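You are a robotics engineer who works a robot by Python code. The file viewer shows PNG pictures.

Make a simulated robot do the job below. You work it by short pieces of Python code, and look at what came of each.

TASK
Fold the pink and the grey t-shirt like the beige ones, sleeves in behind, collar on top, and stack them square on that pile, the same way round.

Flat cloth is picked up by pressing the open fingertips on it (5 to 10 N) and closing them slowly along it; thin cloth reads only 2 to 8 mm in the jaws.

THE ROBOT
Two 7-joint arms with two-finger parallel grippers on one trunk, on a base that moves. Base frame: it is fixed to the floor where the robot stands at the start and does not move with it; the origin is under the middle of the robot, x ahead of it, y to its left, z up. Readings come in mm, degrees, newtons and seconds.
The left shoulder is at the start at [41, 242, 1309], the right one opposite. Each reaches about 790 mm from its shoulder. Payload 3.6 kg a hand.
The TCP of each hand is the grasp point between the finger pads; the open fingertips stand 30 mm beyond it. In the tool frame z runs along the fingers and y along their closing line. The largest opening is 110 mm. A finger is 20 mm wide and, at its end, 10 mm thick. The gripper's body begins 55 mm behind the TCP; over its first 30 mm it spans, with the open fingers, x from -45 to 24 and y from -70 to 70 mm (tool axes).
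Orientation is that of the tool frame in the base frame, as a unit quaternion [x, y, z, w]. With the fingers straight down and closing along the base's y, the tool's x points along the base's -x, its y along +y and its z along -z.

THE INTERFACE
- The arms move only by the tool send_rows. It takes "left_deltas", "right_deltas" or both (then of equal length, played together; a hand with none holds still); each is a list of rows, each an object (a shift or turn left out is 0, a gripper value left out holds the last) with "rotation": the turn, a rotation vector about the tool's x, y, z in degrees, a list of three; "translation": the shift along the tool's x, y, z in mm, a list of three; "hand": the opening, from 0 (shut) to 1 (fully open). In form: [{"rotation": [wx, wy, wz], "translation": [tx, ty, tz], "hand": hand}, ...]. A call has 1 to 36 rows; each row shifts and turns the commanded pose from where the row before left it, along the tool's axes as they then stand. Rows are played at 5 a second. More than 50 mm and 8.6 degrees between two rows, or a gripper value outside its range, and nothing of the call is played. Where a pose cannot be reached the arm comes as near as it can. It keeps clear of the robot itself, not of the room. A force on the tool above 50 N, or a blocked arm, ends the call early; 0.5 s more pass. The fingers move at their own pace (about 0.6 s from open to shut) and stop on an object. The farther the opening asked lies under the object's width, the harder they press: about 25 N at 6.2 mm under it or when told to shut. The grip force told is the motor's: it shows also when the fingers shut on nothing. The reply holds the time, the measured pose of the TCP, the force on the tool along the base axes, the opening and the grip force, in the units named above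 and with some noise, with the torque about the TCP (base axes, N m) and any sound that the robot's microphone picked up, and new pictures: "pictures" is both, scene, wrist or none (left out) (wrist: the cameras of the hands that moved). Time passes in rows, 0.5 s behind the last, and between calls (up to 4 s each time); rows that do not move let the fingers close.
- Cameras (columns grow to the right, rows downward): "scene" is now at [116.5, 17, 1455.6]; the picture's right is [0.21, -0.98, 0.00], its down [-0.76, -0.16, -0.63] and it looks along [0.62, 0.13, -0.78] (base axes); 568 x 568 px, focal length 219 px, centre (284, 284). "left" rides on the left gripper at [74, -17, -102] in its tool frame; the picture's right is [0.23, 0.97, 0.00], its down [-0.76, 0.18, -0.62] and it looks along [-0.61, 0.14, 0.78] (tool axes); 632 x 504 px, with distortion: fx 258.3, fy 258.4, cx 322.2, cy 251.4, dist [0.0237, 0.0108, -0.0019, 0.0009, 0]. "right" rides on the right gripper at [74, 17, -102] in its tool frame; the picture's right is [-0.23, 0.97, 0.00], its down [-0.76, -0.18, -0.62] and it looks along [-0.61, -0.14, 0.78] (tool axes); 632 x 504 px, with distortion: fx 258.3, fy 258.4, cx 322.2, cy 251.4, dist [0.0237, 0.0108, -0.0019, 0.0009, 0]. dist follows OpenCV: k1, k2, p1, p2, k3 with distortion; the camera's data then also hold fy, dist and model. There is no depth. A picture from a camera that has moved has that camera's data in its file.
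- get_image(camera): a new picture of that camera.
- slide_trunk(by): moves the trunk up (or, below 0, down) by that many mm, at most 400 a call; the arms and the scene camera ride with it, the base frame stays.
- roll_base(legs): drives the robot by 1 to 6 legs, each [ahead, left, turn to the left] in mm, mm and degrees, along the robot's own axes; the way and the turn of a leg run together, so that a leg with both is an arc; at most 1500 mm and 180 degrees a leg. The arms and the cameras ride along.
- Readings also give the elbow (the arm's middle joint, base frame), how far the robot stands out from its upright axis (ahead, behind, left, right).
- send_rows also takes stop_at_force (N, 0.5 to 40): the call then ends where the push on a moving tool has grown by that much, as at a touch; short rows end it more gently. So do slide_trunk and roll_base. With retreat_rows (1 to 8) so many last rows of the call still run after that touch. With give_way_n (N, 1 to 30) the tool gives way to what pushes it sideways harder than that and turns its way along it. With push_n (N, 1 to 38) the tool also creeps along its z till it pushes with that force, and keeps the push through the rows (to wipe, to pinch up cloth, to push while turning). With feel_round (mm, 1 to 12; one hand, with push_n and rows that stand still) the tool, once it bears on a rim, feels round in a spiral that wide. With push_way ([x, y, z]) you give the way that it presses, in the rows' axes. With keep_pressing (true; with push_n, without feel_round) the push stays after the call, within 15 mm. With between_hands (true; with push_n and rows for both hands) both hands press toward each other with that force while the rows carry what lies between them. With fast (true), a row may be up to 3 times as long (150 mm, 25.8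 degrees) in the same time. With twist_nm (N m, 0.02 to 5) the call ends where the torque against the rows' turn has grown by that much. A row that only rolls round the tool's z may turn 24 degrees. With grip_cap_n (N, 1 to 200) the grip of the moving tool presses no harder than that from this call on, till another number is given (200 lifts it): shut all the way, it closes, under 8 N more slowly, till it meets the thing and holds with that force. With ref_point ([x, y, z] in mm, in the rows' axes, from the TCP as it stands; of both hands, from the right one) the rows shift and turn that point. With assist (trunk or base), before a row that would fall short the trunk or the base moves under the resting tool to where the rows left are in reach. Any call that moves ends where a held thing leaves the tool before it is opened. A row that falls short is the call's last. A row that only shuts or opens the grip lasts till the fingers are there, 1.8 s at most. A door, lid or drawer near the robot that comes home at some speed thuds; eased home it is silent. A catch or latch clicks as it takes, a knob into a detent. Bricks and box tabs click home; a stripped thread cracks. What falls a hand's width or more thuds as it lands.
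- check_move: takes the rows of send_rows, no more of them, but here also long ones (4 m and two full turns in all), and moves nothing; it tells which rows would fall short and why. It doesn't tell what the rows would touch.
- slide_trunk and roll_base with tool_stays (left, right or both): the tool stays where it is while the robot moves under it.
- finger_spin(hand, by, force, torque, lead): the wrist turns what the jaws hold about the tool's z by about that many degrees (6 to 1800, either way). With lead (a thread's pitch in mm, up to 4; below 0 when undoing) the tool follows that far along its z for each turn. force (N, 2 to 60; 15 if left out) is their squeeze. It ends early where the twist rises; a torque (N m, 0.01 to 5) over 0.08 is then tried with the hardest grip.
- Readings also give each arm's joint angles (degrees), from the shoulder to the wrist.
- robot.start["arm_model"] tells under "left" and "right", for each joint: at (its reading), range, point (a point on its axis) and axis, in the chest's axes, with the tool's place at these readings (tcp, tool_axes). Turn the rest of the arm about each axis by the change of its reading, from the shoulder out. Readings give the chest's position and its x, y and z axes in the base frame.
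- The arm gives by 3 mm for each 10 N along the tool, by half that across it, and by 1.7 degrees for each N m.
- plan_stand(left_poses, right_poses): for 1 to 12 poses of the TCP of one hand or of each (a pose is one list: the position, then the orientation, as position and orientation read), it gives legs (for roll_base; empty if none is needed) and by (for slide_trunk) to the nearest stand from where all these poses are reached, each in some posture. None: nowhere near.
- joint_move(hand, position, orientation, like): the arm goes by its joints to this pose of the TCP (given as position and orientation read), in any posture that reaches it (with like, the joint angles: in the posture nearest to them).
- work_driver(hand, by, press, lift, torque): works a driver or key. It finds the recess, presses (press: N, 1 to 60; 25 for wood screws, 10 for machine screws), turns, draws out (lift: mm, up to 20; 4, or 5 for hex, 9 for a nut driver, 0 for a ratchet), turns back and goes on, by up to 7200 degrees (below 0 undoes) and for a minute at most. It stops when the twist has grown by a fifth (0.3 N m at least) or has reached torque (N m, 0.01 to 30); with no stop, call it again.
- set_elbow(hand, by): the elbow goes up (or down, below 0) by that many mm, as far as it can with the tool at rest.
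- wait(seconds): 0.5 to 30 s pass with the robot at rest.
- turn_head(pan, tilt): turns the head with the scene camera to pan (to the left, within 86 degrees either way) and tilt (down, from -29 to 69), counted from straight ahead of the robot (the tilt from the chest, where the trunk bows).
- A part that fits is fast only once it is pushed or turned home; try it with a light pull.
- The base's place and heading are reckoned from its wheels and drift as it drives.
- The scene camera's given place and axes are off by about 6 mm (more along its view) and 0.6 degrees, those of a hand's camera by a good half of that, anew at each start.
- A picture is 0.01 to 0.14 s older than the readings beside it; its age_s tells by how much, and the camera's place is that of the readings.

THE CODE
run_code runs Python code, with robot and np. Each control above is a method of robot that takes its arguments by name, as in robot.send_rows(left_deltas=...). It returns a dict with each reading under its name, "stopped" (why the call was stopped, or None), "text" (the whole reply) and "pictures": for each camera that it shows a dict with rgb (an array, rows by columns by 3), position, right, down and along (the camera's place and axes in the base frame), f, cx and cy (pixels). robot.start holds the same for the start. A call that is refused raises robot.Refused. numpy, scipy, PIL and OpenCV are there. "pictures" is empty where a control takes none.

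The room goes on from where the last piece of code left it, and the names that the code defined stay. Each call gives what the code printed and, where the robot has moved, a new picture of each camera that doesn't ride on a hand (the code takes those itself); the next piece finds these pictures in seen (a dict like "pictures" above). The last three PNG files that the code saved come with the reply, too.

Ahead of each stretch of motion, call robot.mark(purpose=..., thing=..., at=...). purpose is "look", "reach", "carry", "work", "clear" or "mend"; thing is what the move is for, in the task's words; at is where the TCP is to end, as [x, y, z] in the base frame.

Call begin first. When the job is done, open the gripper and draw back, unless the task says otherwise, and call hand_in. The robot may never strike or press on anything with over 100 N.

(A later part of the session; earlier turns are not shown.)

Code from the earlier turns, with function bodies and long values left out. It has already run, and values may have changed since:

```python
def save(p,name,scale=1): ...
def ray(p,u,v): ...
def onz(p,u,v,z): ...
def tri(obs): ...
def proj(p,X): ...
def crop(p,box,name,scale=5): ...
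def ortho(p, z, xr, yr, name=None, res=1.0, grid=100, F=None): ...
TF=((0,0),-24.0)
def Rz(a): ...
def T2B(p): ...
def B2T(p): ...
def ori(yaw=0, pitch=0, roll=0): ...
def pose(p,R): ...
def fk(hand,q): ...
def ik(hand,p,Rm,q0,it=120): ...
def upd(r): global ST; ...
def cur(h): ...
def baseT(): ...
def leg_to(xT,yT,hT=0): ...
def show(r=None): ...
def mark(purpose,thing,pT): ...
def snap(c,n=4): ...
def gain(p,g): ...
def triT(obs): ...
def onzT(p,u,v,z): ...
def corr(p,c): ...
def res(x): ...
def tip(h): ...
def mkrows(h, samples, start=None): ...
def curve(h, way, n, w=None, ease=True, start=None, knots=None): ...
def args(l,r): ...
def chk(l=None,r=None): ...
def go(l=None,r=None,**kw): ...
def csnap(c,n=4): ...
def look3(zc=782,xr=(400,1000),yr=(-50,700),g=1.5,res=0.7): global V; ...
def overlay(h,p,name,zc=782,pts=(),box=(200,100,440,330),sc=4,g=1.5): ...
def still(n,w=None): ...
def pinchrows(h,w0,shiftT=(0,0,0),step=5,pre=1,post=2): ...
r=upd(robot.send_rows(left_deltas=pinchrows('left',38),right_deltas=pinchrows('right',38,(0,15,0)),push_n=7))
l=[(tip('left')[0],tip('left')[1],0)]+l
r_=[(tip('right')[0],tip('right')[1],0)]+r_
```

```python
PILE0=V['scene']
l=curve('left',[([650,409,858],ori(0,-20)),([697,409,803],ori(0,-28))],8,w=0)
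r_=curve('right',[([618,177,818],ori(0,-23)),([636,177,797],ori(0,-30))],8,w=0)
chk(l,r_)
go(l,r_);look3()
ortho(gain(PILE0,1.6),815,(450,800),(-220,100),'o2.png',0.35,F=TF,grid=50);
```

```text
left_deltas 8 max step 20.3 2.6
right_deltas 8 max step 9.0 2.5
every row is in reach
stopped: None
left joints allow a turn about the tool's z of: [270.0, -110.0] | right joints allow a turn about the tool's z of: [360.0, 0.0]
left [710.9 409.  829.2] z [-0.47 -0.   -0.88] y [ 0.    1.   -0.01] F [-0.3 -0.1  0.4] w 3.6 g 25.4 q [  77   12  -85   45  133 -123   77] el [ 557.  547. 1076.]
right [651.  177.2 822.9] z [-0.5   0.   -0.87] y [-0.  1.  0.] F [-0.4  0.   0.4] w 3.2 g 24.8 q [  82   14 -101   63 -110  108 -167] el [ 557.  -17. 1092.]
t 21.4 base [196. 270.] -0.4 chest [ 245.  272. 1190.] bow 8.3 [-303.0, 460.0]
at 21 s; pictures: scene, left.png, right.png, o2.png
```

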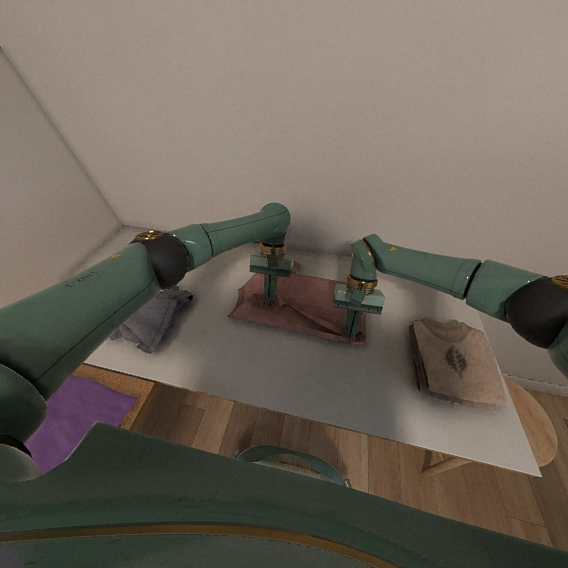

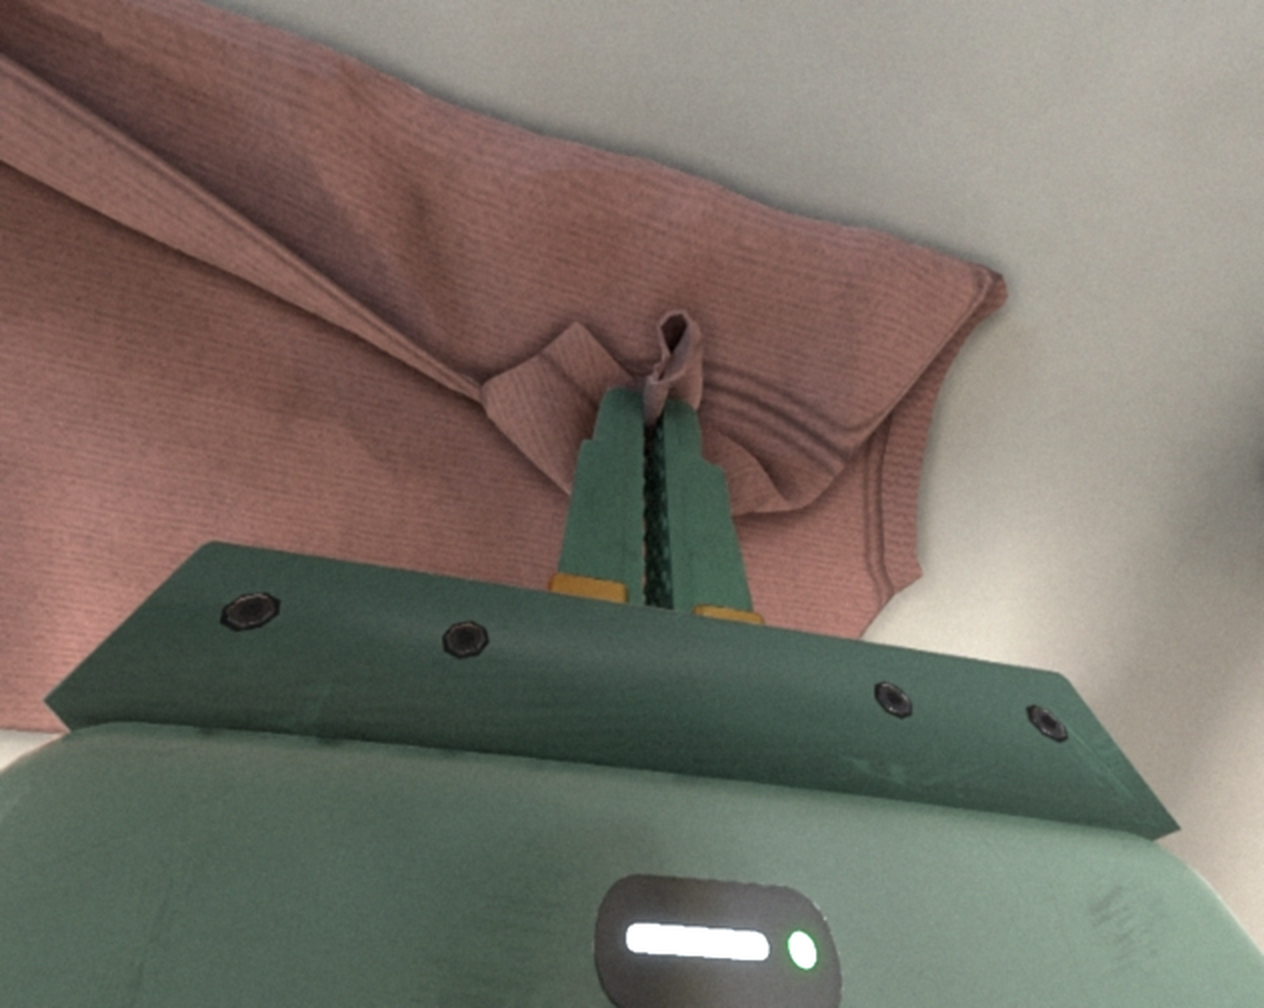

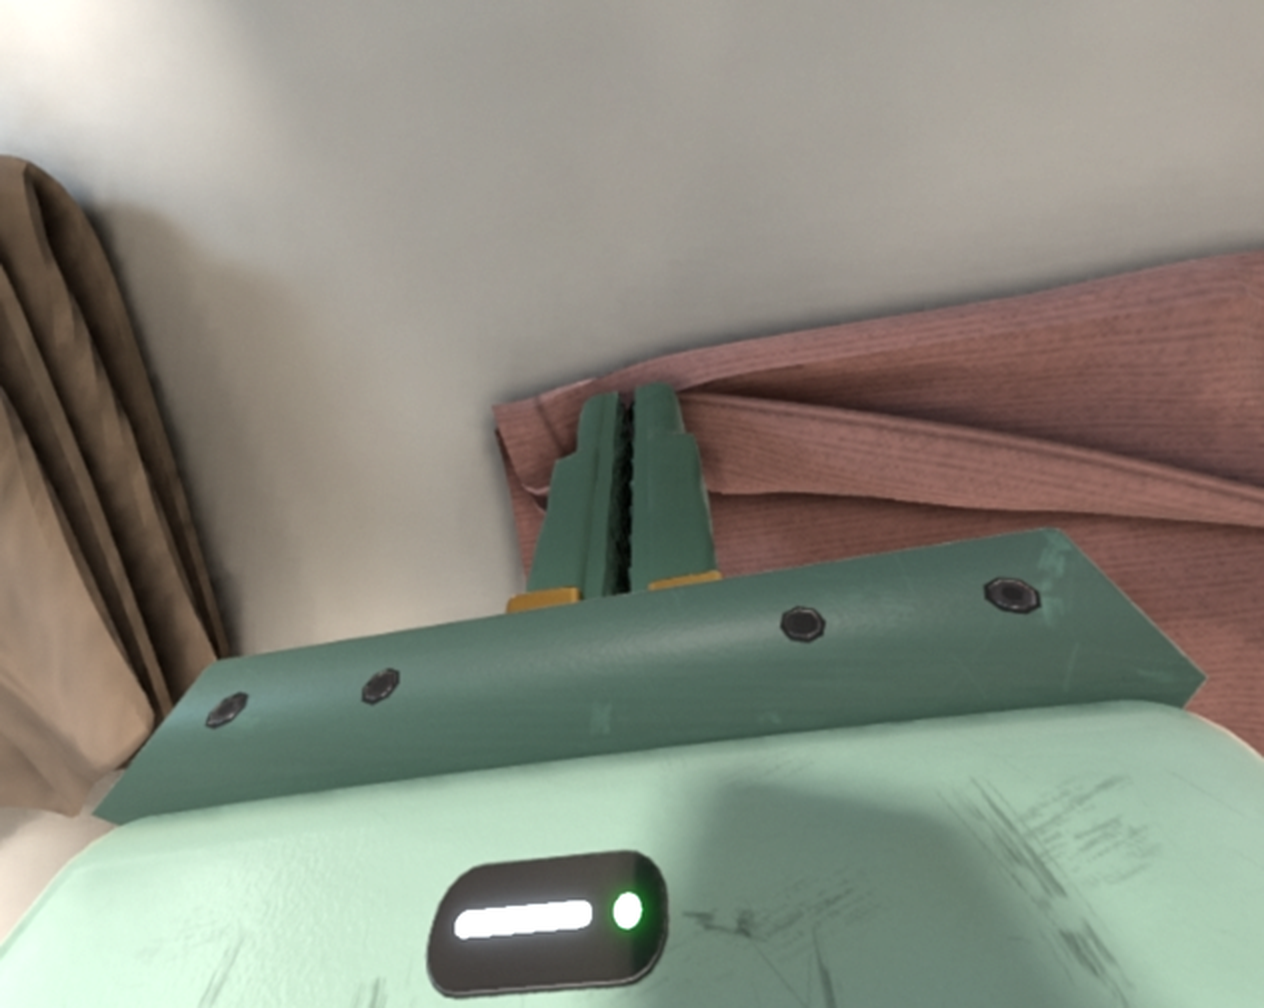

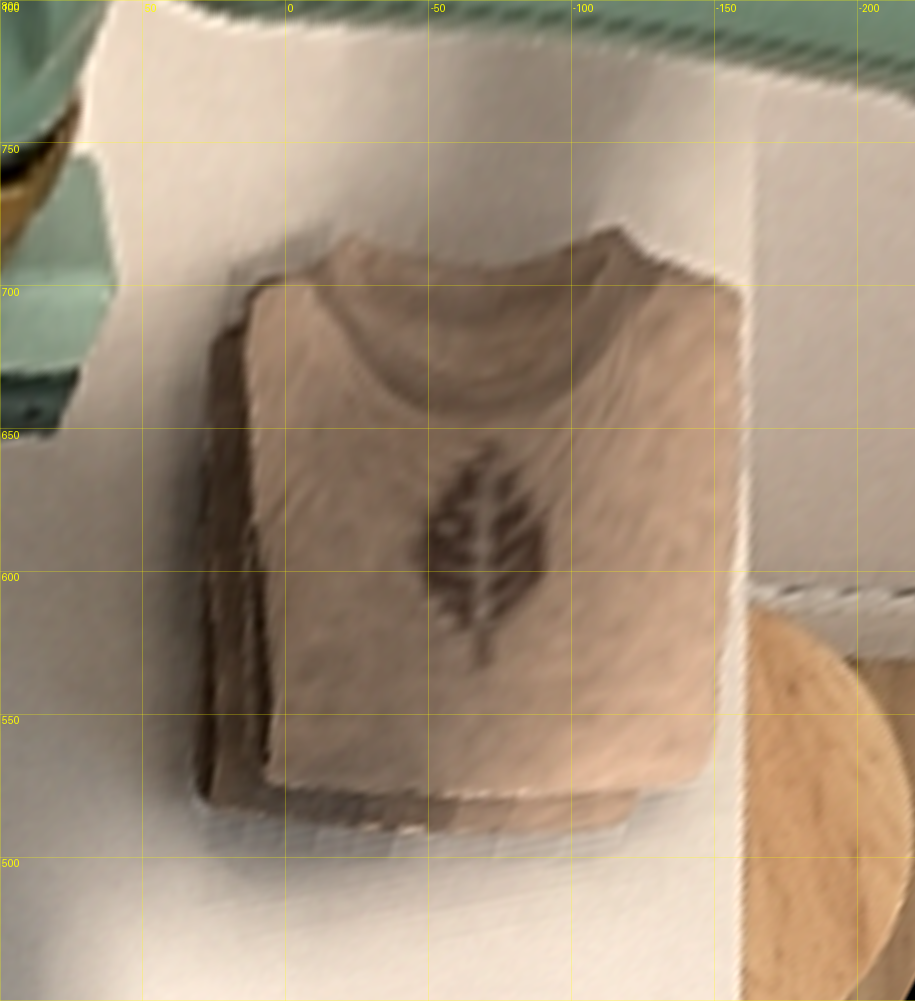

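```python
def orth3(zc=788,xr=(520,900),yr=(50,600),g=1.5,res=0.5):
    for c,n in(('scene','o1.png'),('left','o2.png'),('right','o3.png')): ortho(gain(V[c],g),zc,xr,yr,n,res,F=TF,grid=50)
orth3()
```

```text
at 21 s; pictures: o1.png, o2.png, o3.png
```

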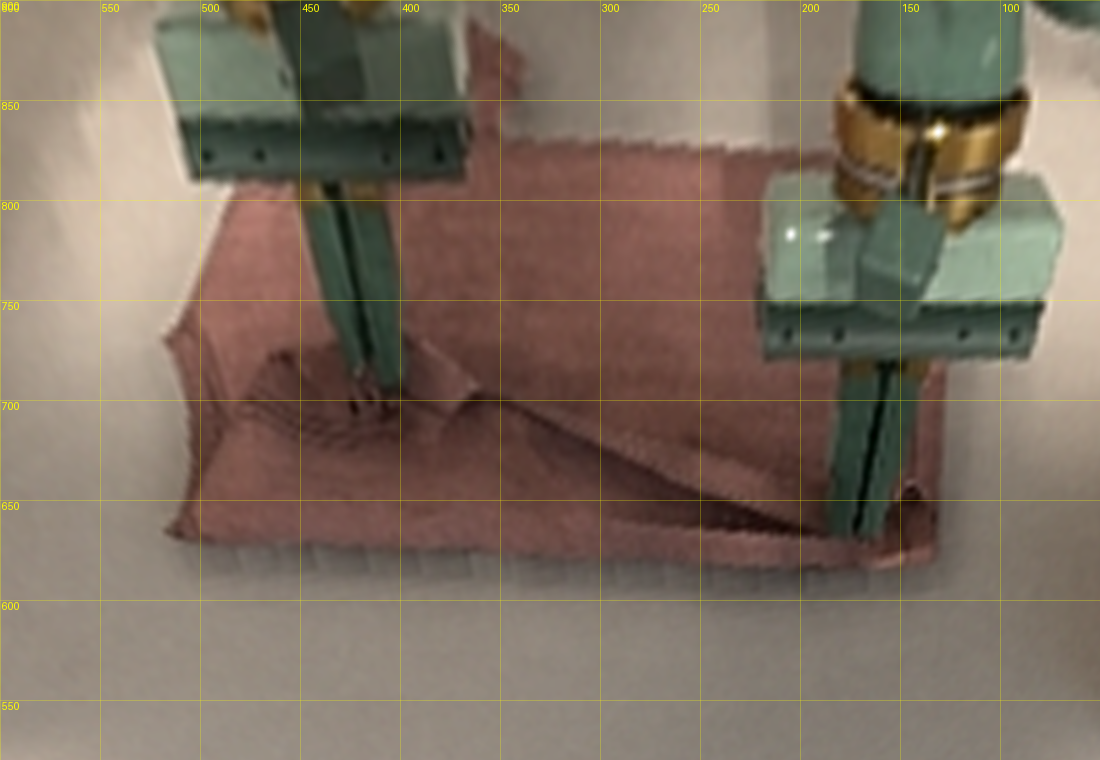

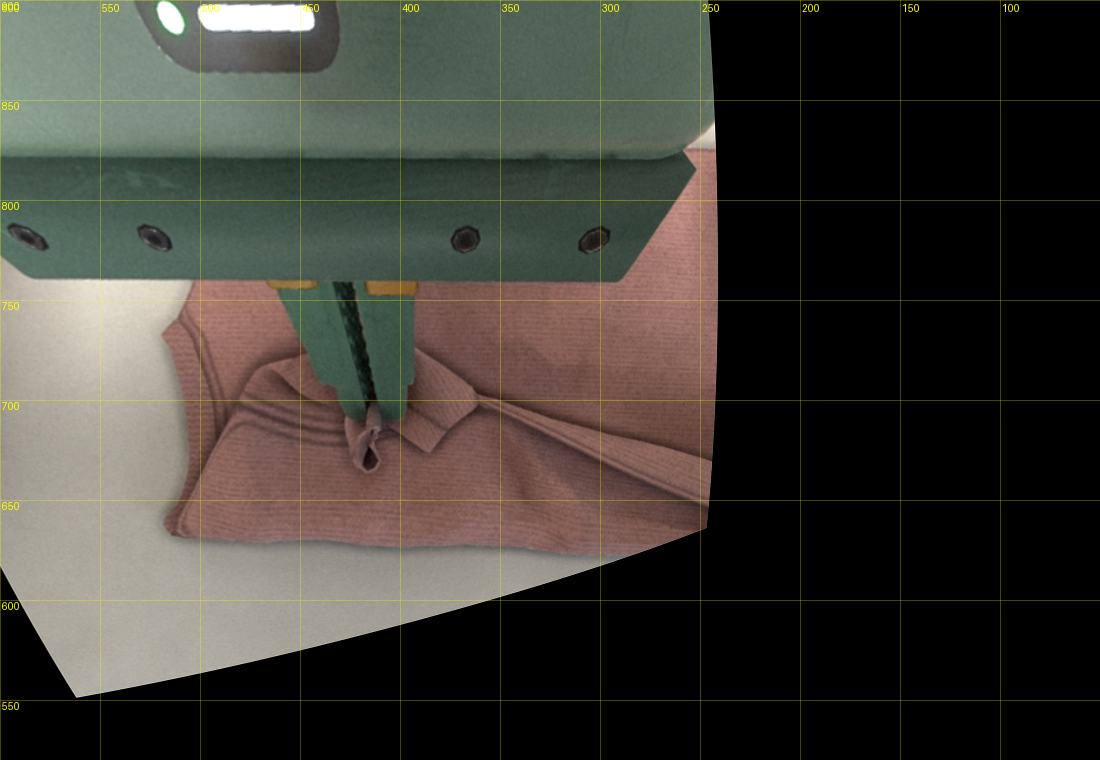

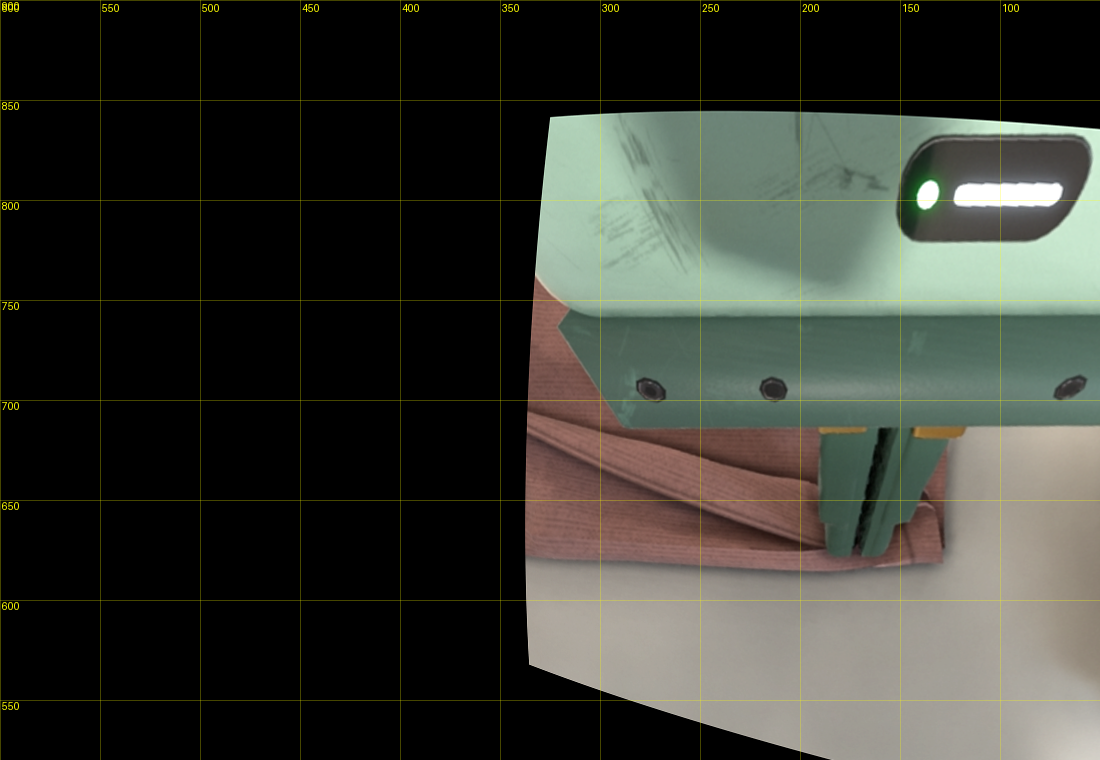

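```python
mark('mend','pink t-shirt',[660,409,840])
l=curve('left',[([660,409,850],ori(0,-24)),([585,409,868],ori(0,-22)),([578,409,856],ori(0,-25)),([612,409,845],ori(0,-33)),([645,409,815],ori(0,-42))],18,w=0)
r_=curve('right',[([625,177,812],ori(0,-28)),([602,177,820],ori(0,-26)),([598,177,816],ori(0,-26)),([610,177,812],ori(0,-28)),([624,177,801],ori(0,-29))],18,w=0)
chk(l,r_)
```

```text
left_deltas 18 max step 22.1 3.0
right_deltas 18 max step 6.3 0.7
every row is in reach
at 21 s; pictures: scene
```

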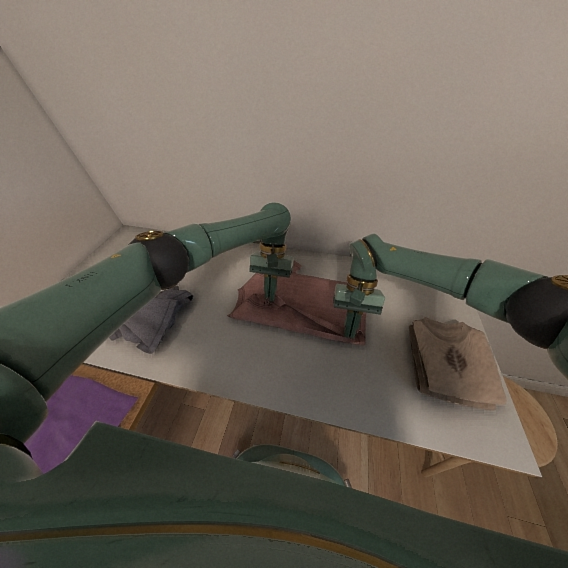

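```python
l=curve('left',[([660,409,848],ori(0,-24)),([605,409,866],ori(0,-22)),([572,409,852],ori(0,-25))],10,w=0)
r_=curve('right',[([625,177,812],ori(0,-28)),([608,177,818],ori(0,-26)),([598,177,814],ori(0,-26))],10,w=0)
go(l,r_);V={c:csnap(c) for c in('scene','left','right')};orth3()
```

```text
stopped: None
left joints allow a turn about the tool's z of: [310.0, -110.0] | right joints allow a turn about the tool's z of: [350.0, -20.0]
left [584.3 409.  879. ] z [-0.42 -0.   -0.91] y [-0.  1. -0.] F [-0.2  0.5 -0.2] w 3.6 g 25.4 q [  78   34  -88   99  133 -114  104] el [ 526.  660. 1094.]
right [611.8 176.4 840.9] z [-0.45 -0.   -0.9 ] y [ 0.  1. -0.] F [-0.4 -0.1  0.2] w 3.2 g 24.7 q [  82   21  -99   82 -113  105 -153] el [ 550.  -57. 1099.]
t 23.9 base [196. 270.] -0.4 chest [ 244.  272. 1190.] bow 8.3 [-303.0, 460.0]
at 24 s; pictures: scene, o1.png, o2.png, o3.png
```

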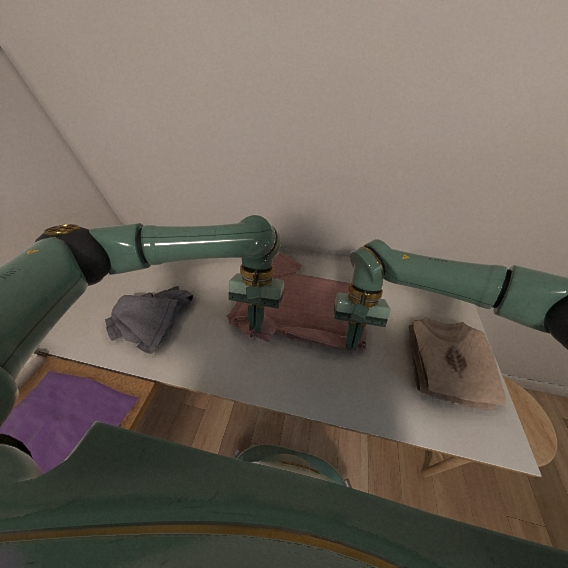

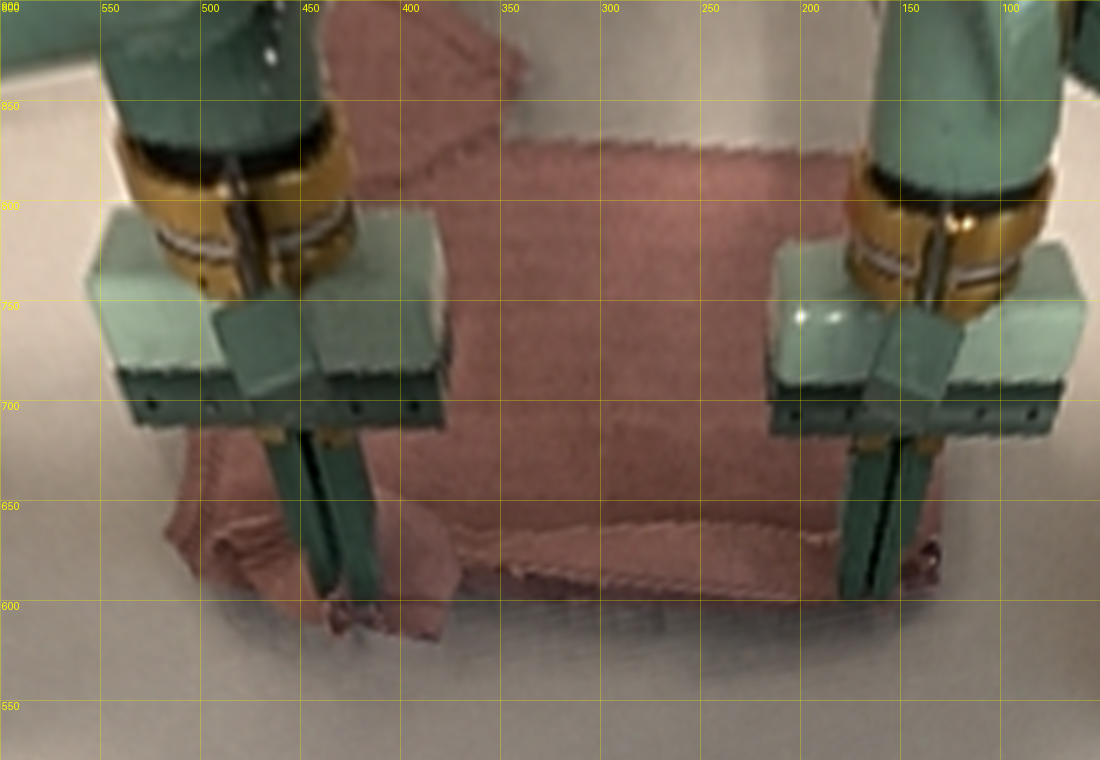

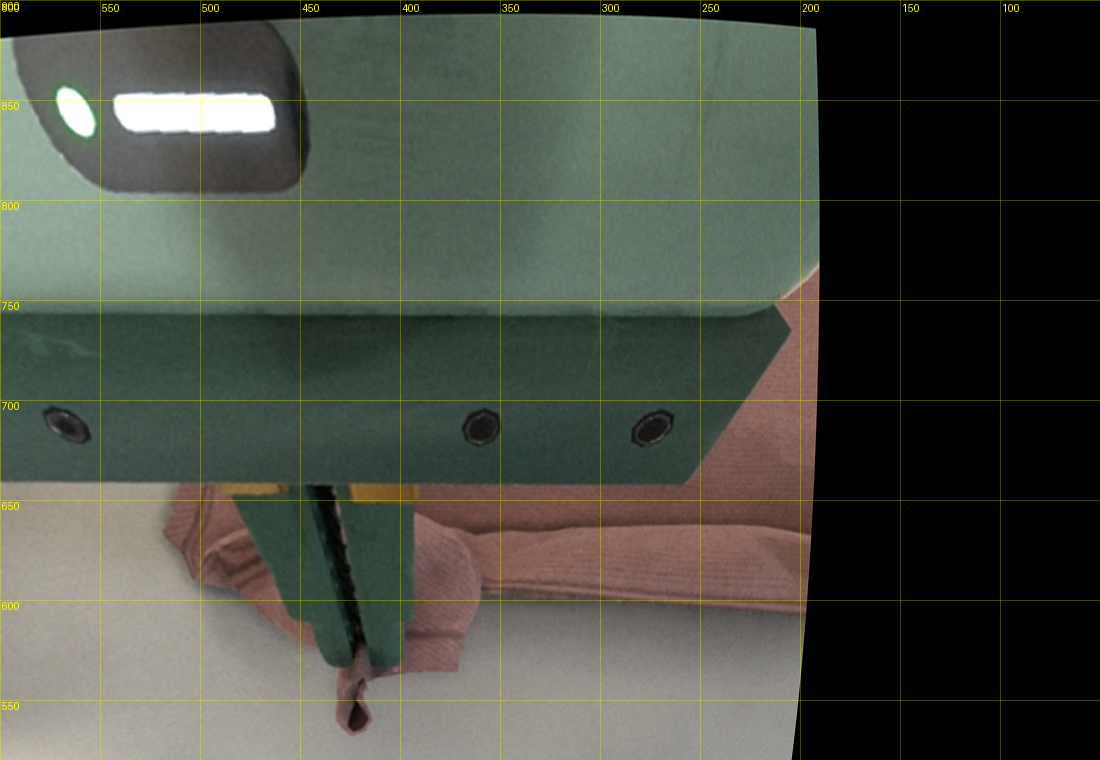

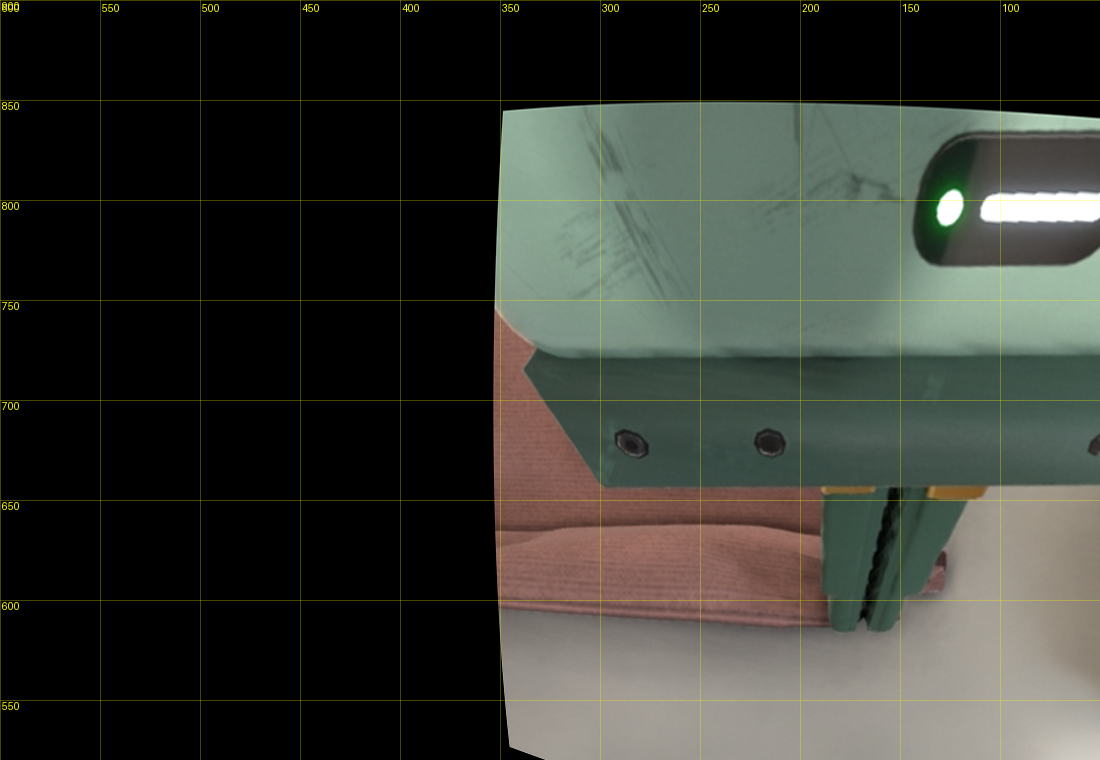

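```python
mark('work','pink t-shirt',[668,409,835])
l=curve('left',[([612,409,843],ori(0,-33)),([648,409,812],ori(0,-43))],8,w=0)
r_=curve('right',[([614,177,811],ori(0,-28)),([630,177,799],ori(0,-29))],8,w=0)
go(l,r_);V={c:csnap(c) for c in('scene','left','right')};orth3()
```

```text
stopped: None
left joints allow a turn about the tool's z of: [280.0, -90.0] | right joints allow a turn about the tool's z of: [350.0, -10.0]
left [668.5 409.3 833.6] z [-0.68  0.   -0.73] y [0. 1. 0.] F [0.4 0.9 0.2] w 3.6 g 24.9 q [  77   10  -93   41  155 -136   84] el [ 557.  536. 1075.]
right [644.6 177.4 825.6] z [-0.48  0.   -0.88] y [0. 1. 0.] F [-0.6  0.1  0.2] w 3.2 g 25.5 q [  82   15 -101   67 -110  106 -164] el [ 556.  -26. 1095.]
t 26.0 base [196. 270.] -0.4 chest [ 244.  272. 1190.] bow 8.3 [-303.0, 460.0]
at 26 s; pictures: scene, o1.png, o2.png, o3.png
```

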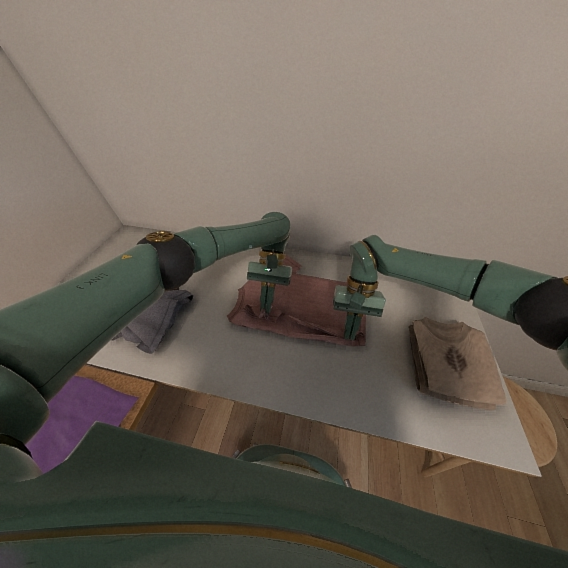

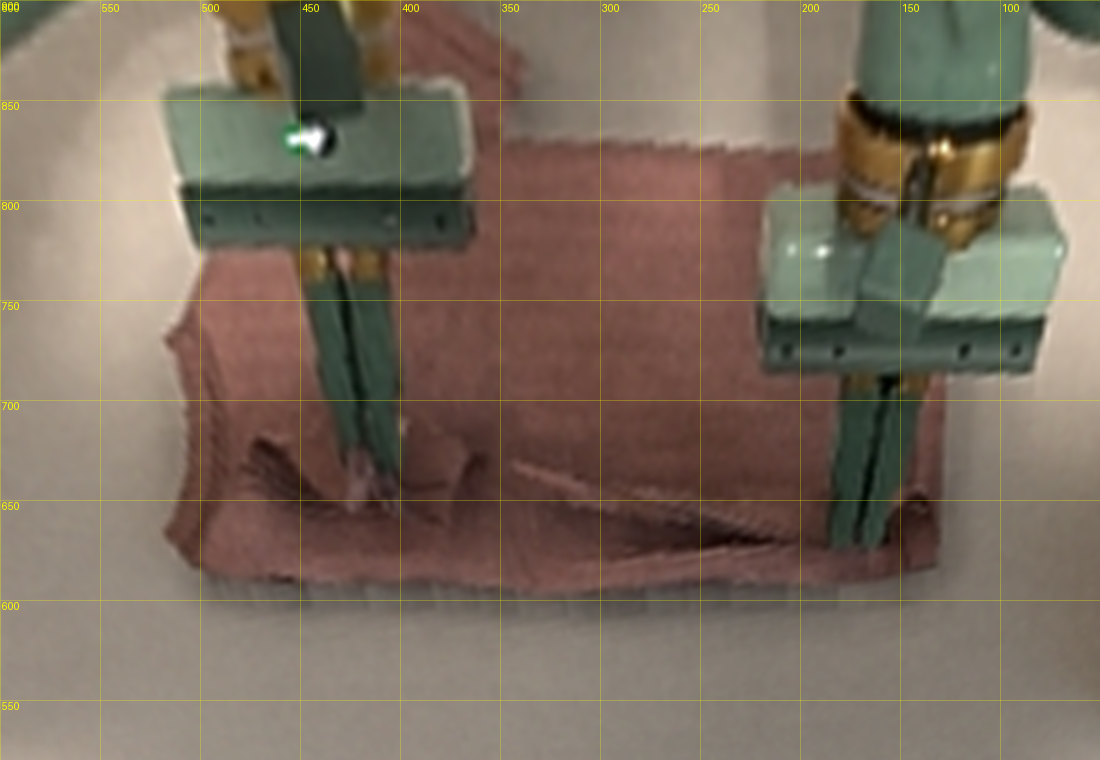

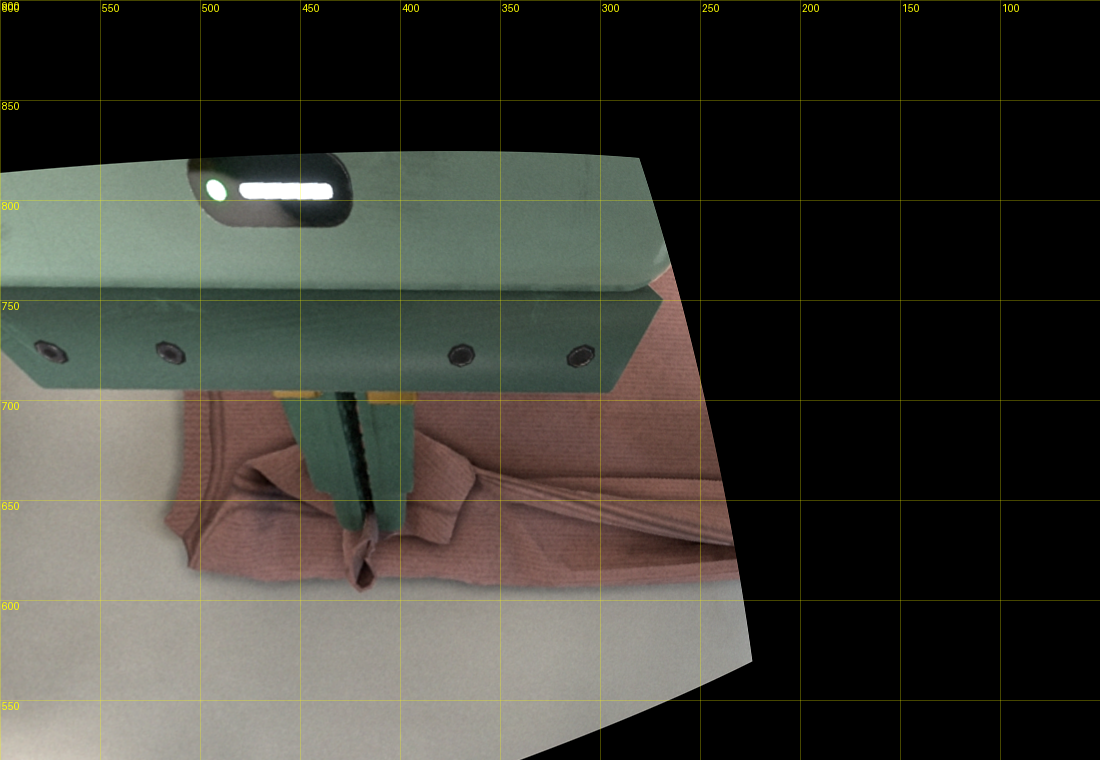

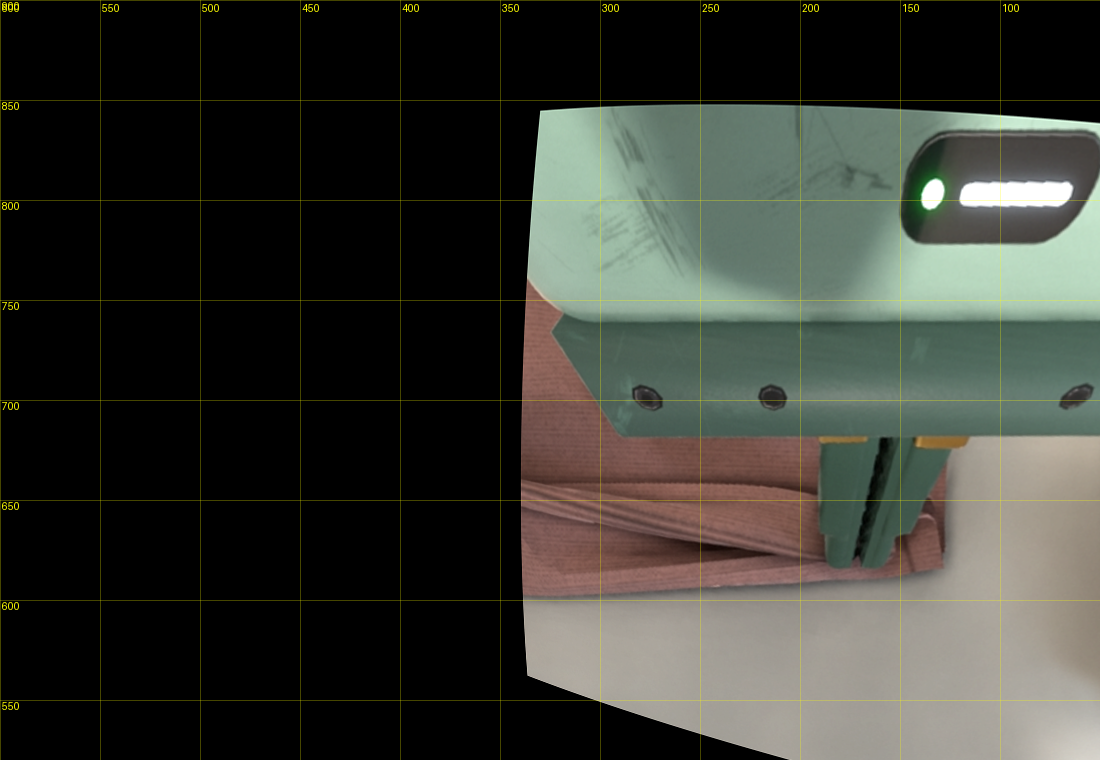

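```python
mark('clear','pink t-shirt',[668,409,835])
r=upd(robot.send_rows(left_deltas=still(2,36),right_deltas=still(2,36)));show(r)
V={c:csnap(c) for c in('scene','left','right')};orth3()
```

```text
stopped: None
left joints allow a turn about the tool's z of: [280.0, -90.0] | right joints allow a turn about the tool's z of: [350.0, -10.0]
left [669.4 409.1 834.1] z [-0.68  0.   -0.73] y [0. 1. 0.] F [0.2 0.5 0.2] w 35.6 g 0.0 q [  78   10  -93   41  155 -136   84] el [ 557.  535. 1075.]
right [644.5 177.1 825.3] z [-0.48  0.   -0.88] y [0. 1. 0.] F [-0.4  0.   0. ] w 36.4 g 0.1 q [  82   15 -101   67 -110  106 -164] el [ 556.  -26. 1095.]
t 27.0 base [196. 270.] -0.4 chest [ 245.  272. 1190.] bow 8.3 [-303.0, 460.0]
at 27 s; pictures: scene, o1.png, o2.png, o3.png
```

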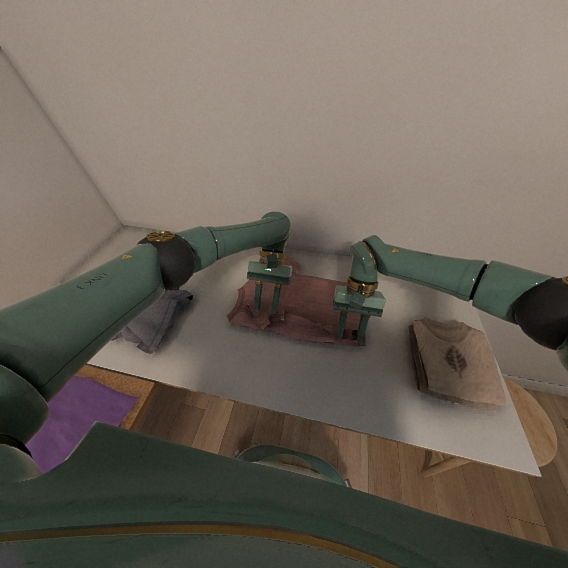

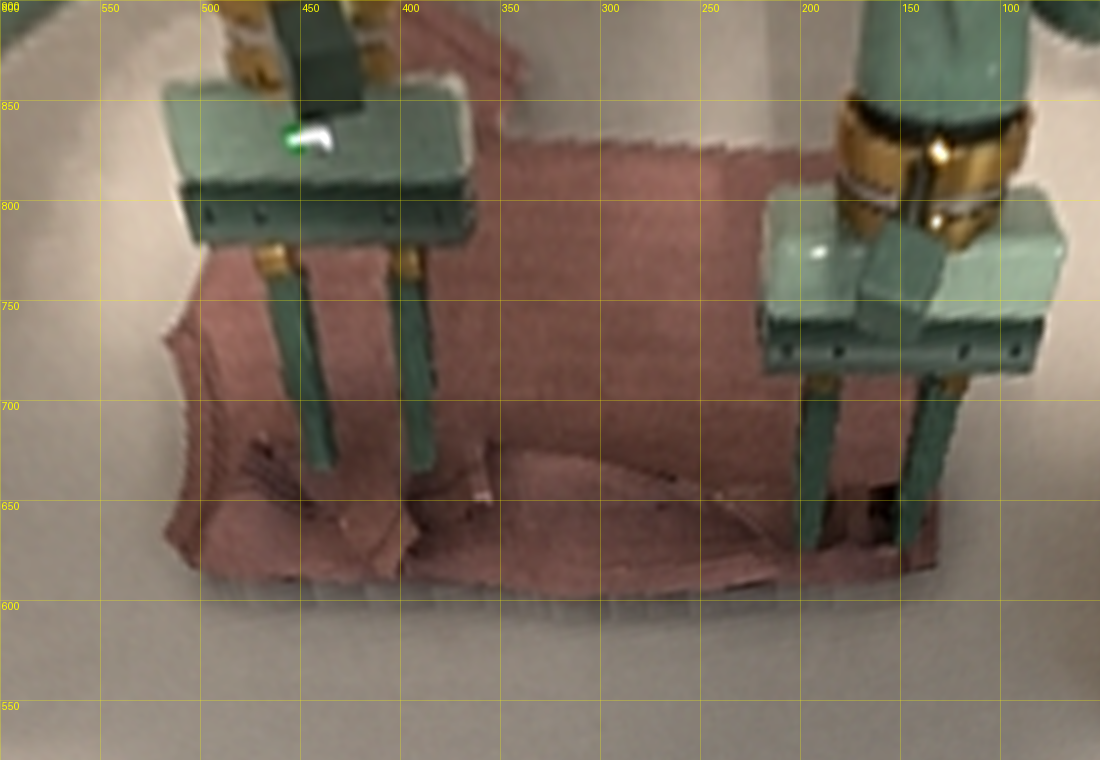

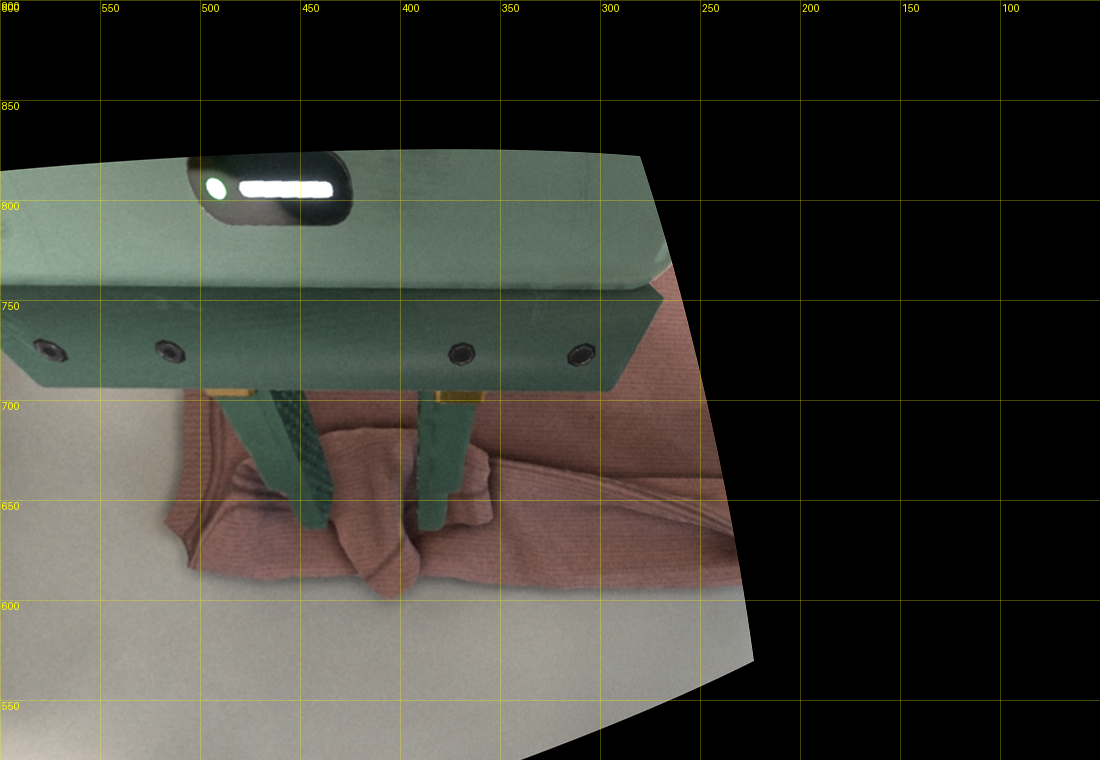

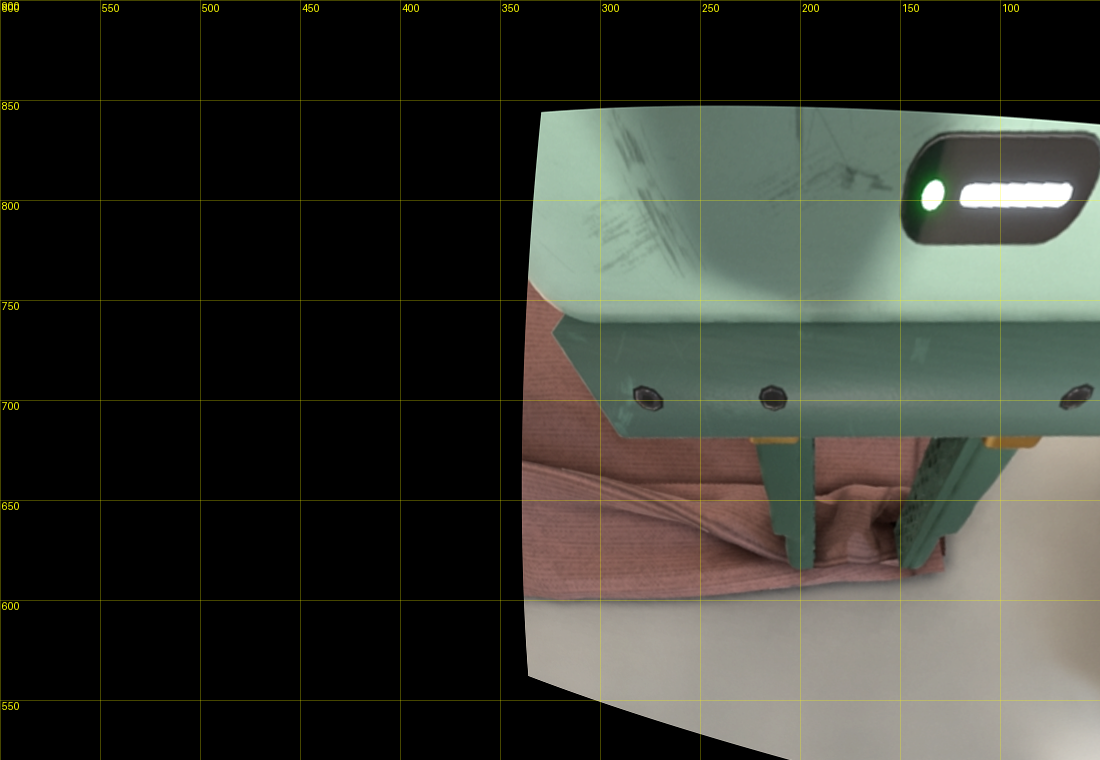

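```python
mark('work','pink t-shirt',[690,172,850])
l=curve('left',[([640,409,835],ori(0,-32)),([600,407,830],ori(0,-12)),([586,405,806],ori(0,0))],11,w=(36,14))
r_=curve('right',[([655,175,796],ori(0,-20)),([685,172,797],ori(0,-10)),([700,170,835],ori(0,-5))],11)
chk(l,r_)
go(l,r_);V={c:csnap(c) for c in('scene','left','right')};orth3()
```

```text
left_deltas 11 max step 14.6 5.1
right_deltas 11 max step 11.7 3.3
every row is in reach
stopped: None
left joints allow a turn about the tool's z of: [280.0, -60.0] | right joints allow a turn about the tool's z of: [340.0, -20.0]
left [585.7 403.8 836.2] z [-0. -0. -1.] y [ 0.  1. -0.] F [-0.2  0.1  0.4] w 13.7 g 0.1 q [  71   38  -89  114   95 -102  110] el [ 502.  679. 1065.]
right [703.  170.9 864.8] z [-0.09 -0.01 -1.  ] y [ 0.    1.   -0.01] F [-0.2 -0.1  0.2] w 36.4 g 0.1 q [  87   21  -98   80 -123   96 -150] el [ 556.  -56. 1124.]
t 29.7 base [196. 270.] -0.4 chest [ 244.  272. 1191.] bow 8.3 [-303.0, 460.0]
at 30 s; pictures: scene, o1.png, o2.png, o3.png
```

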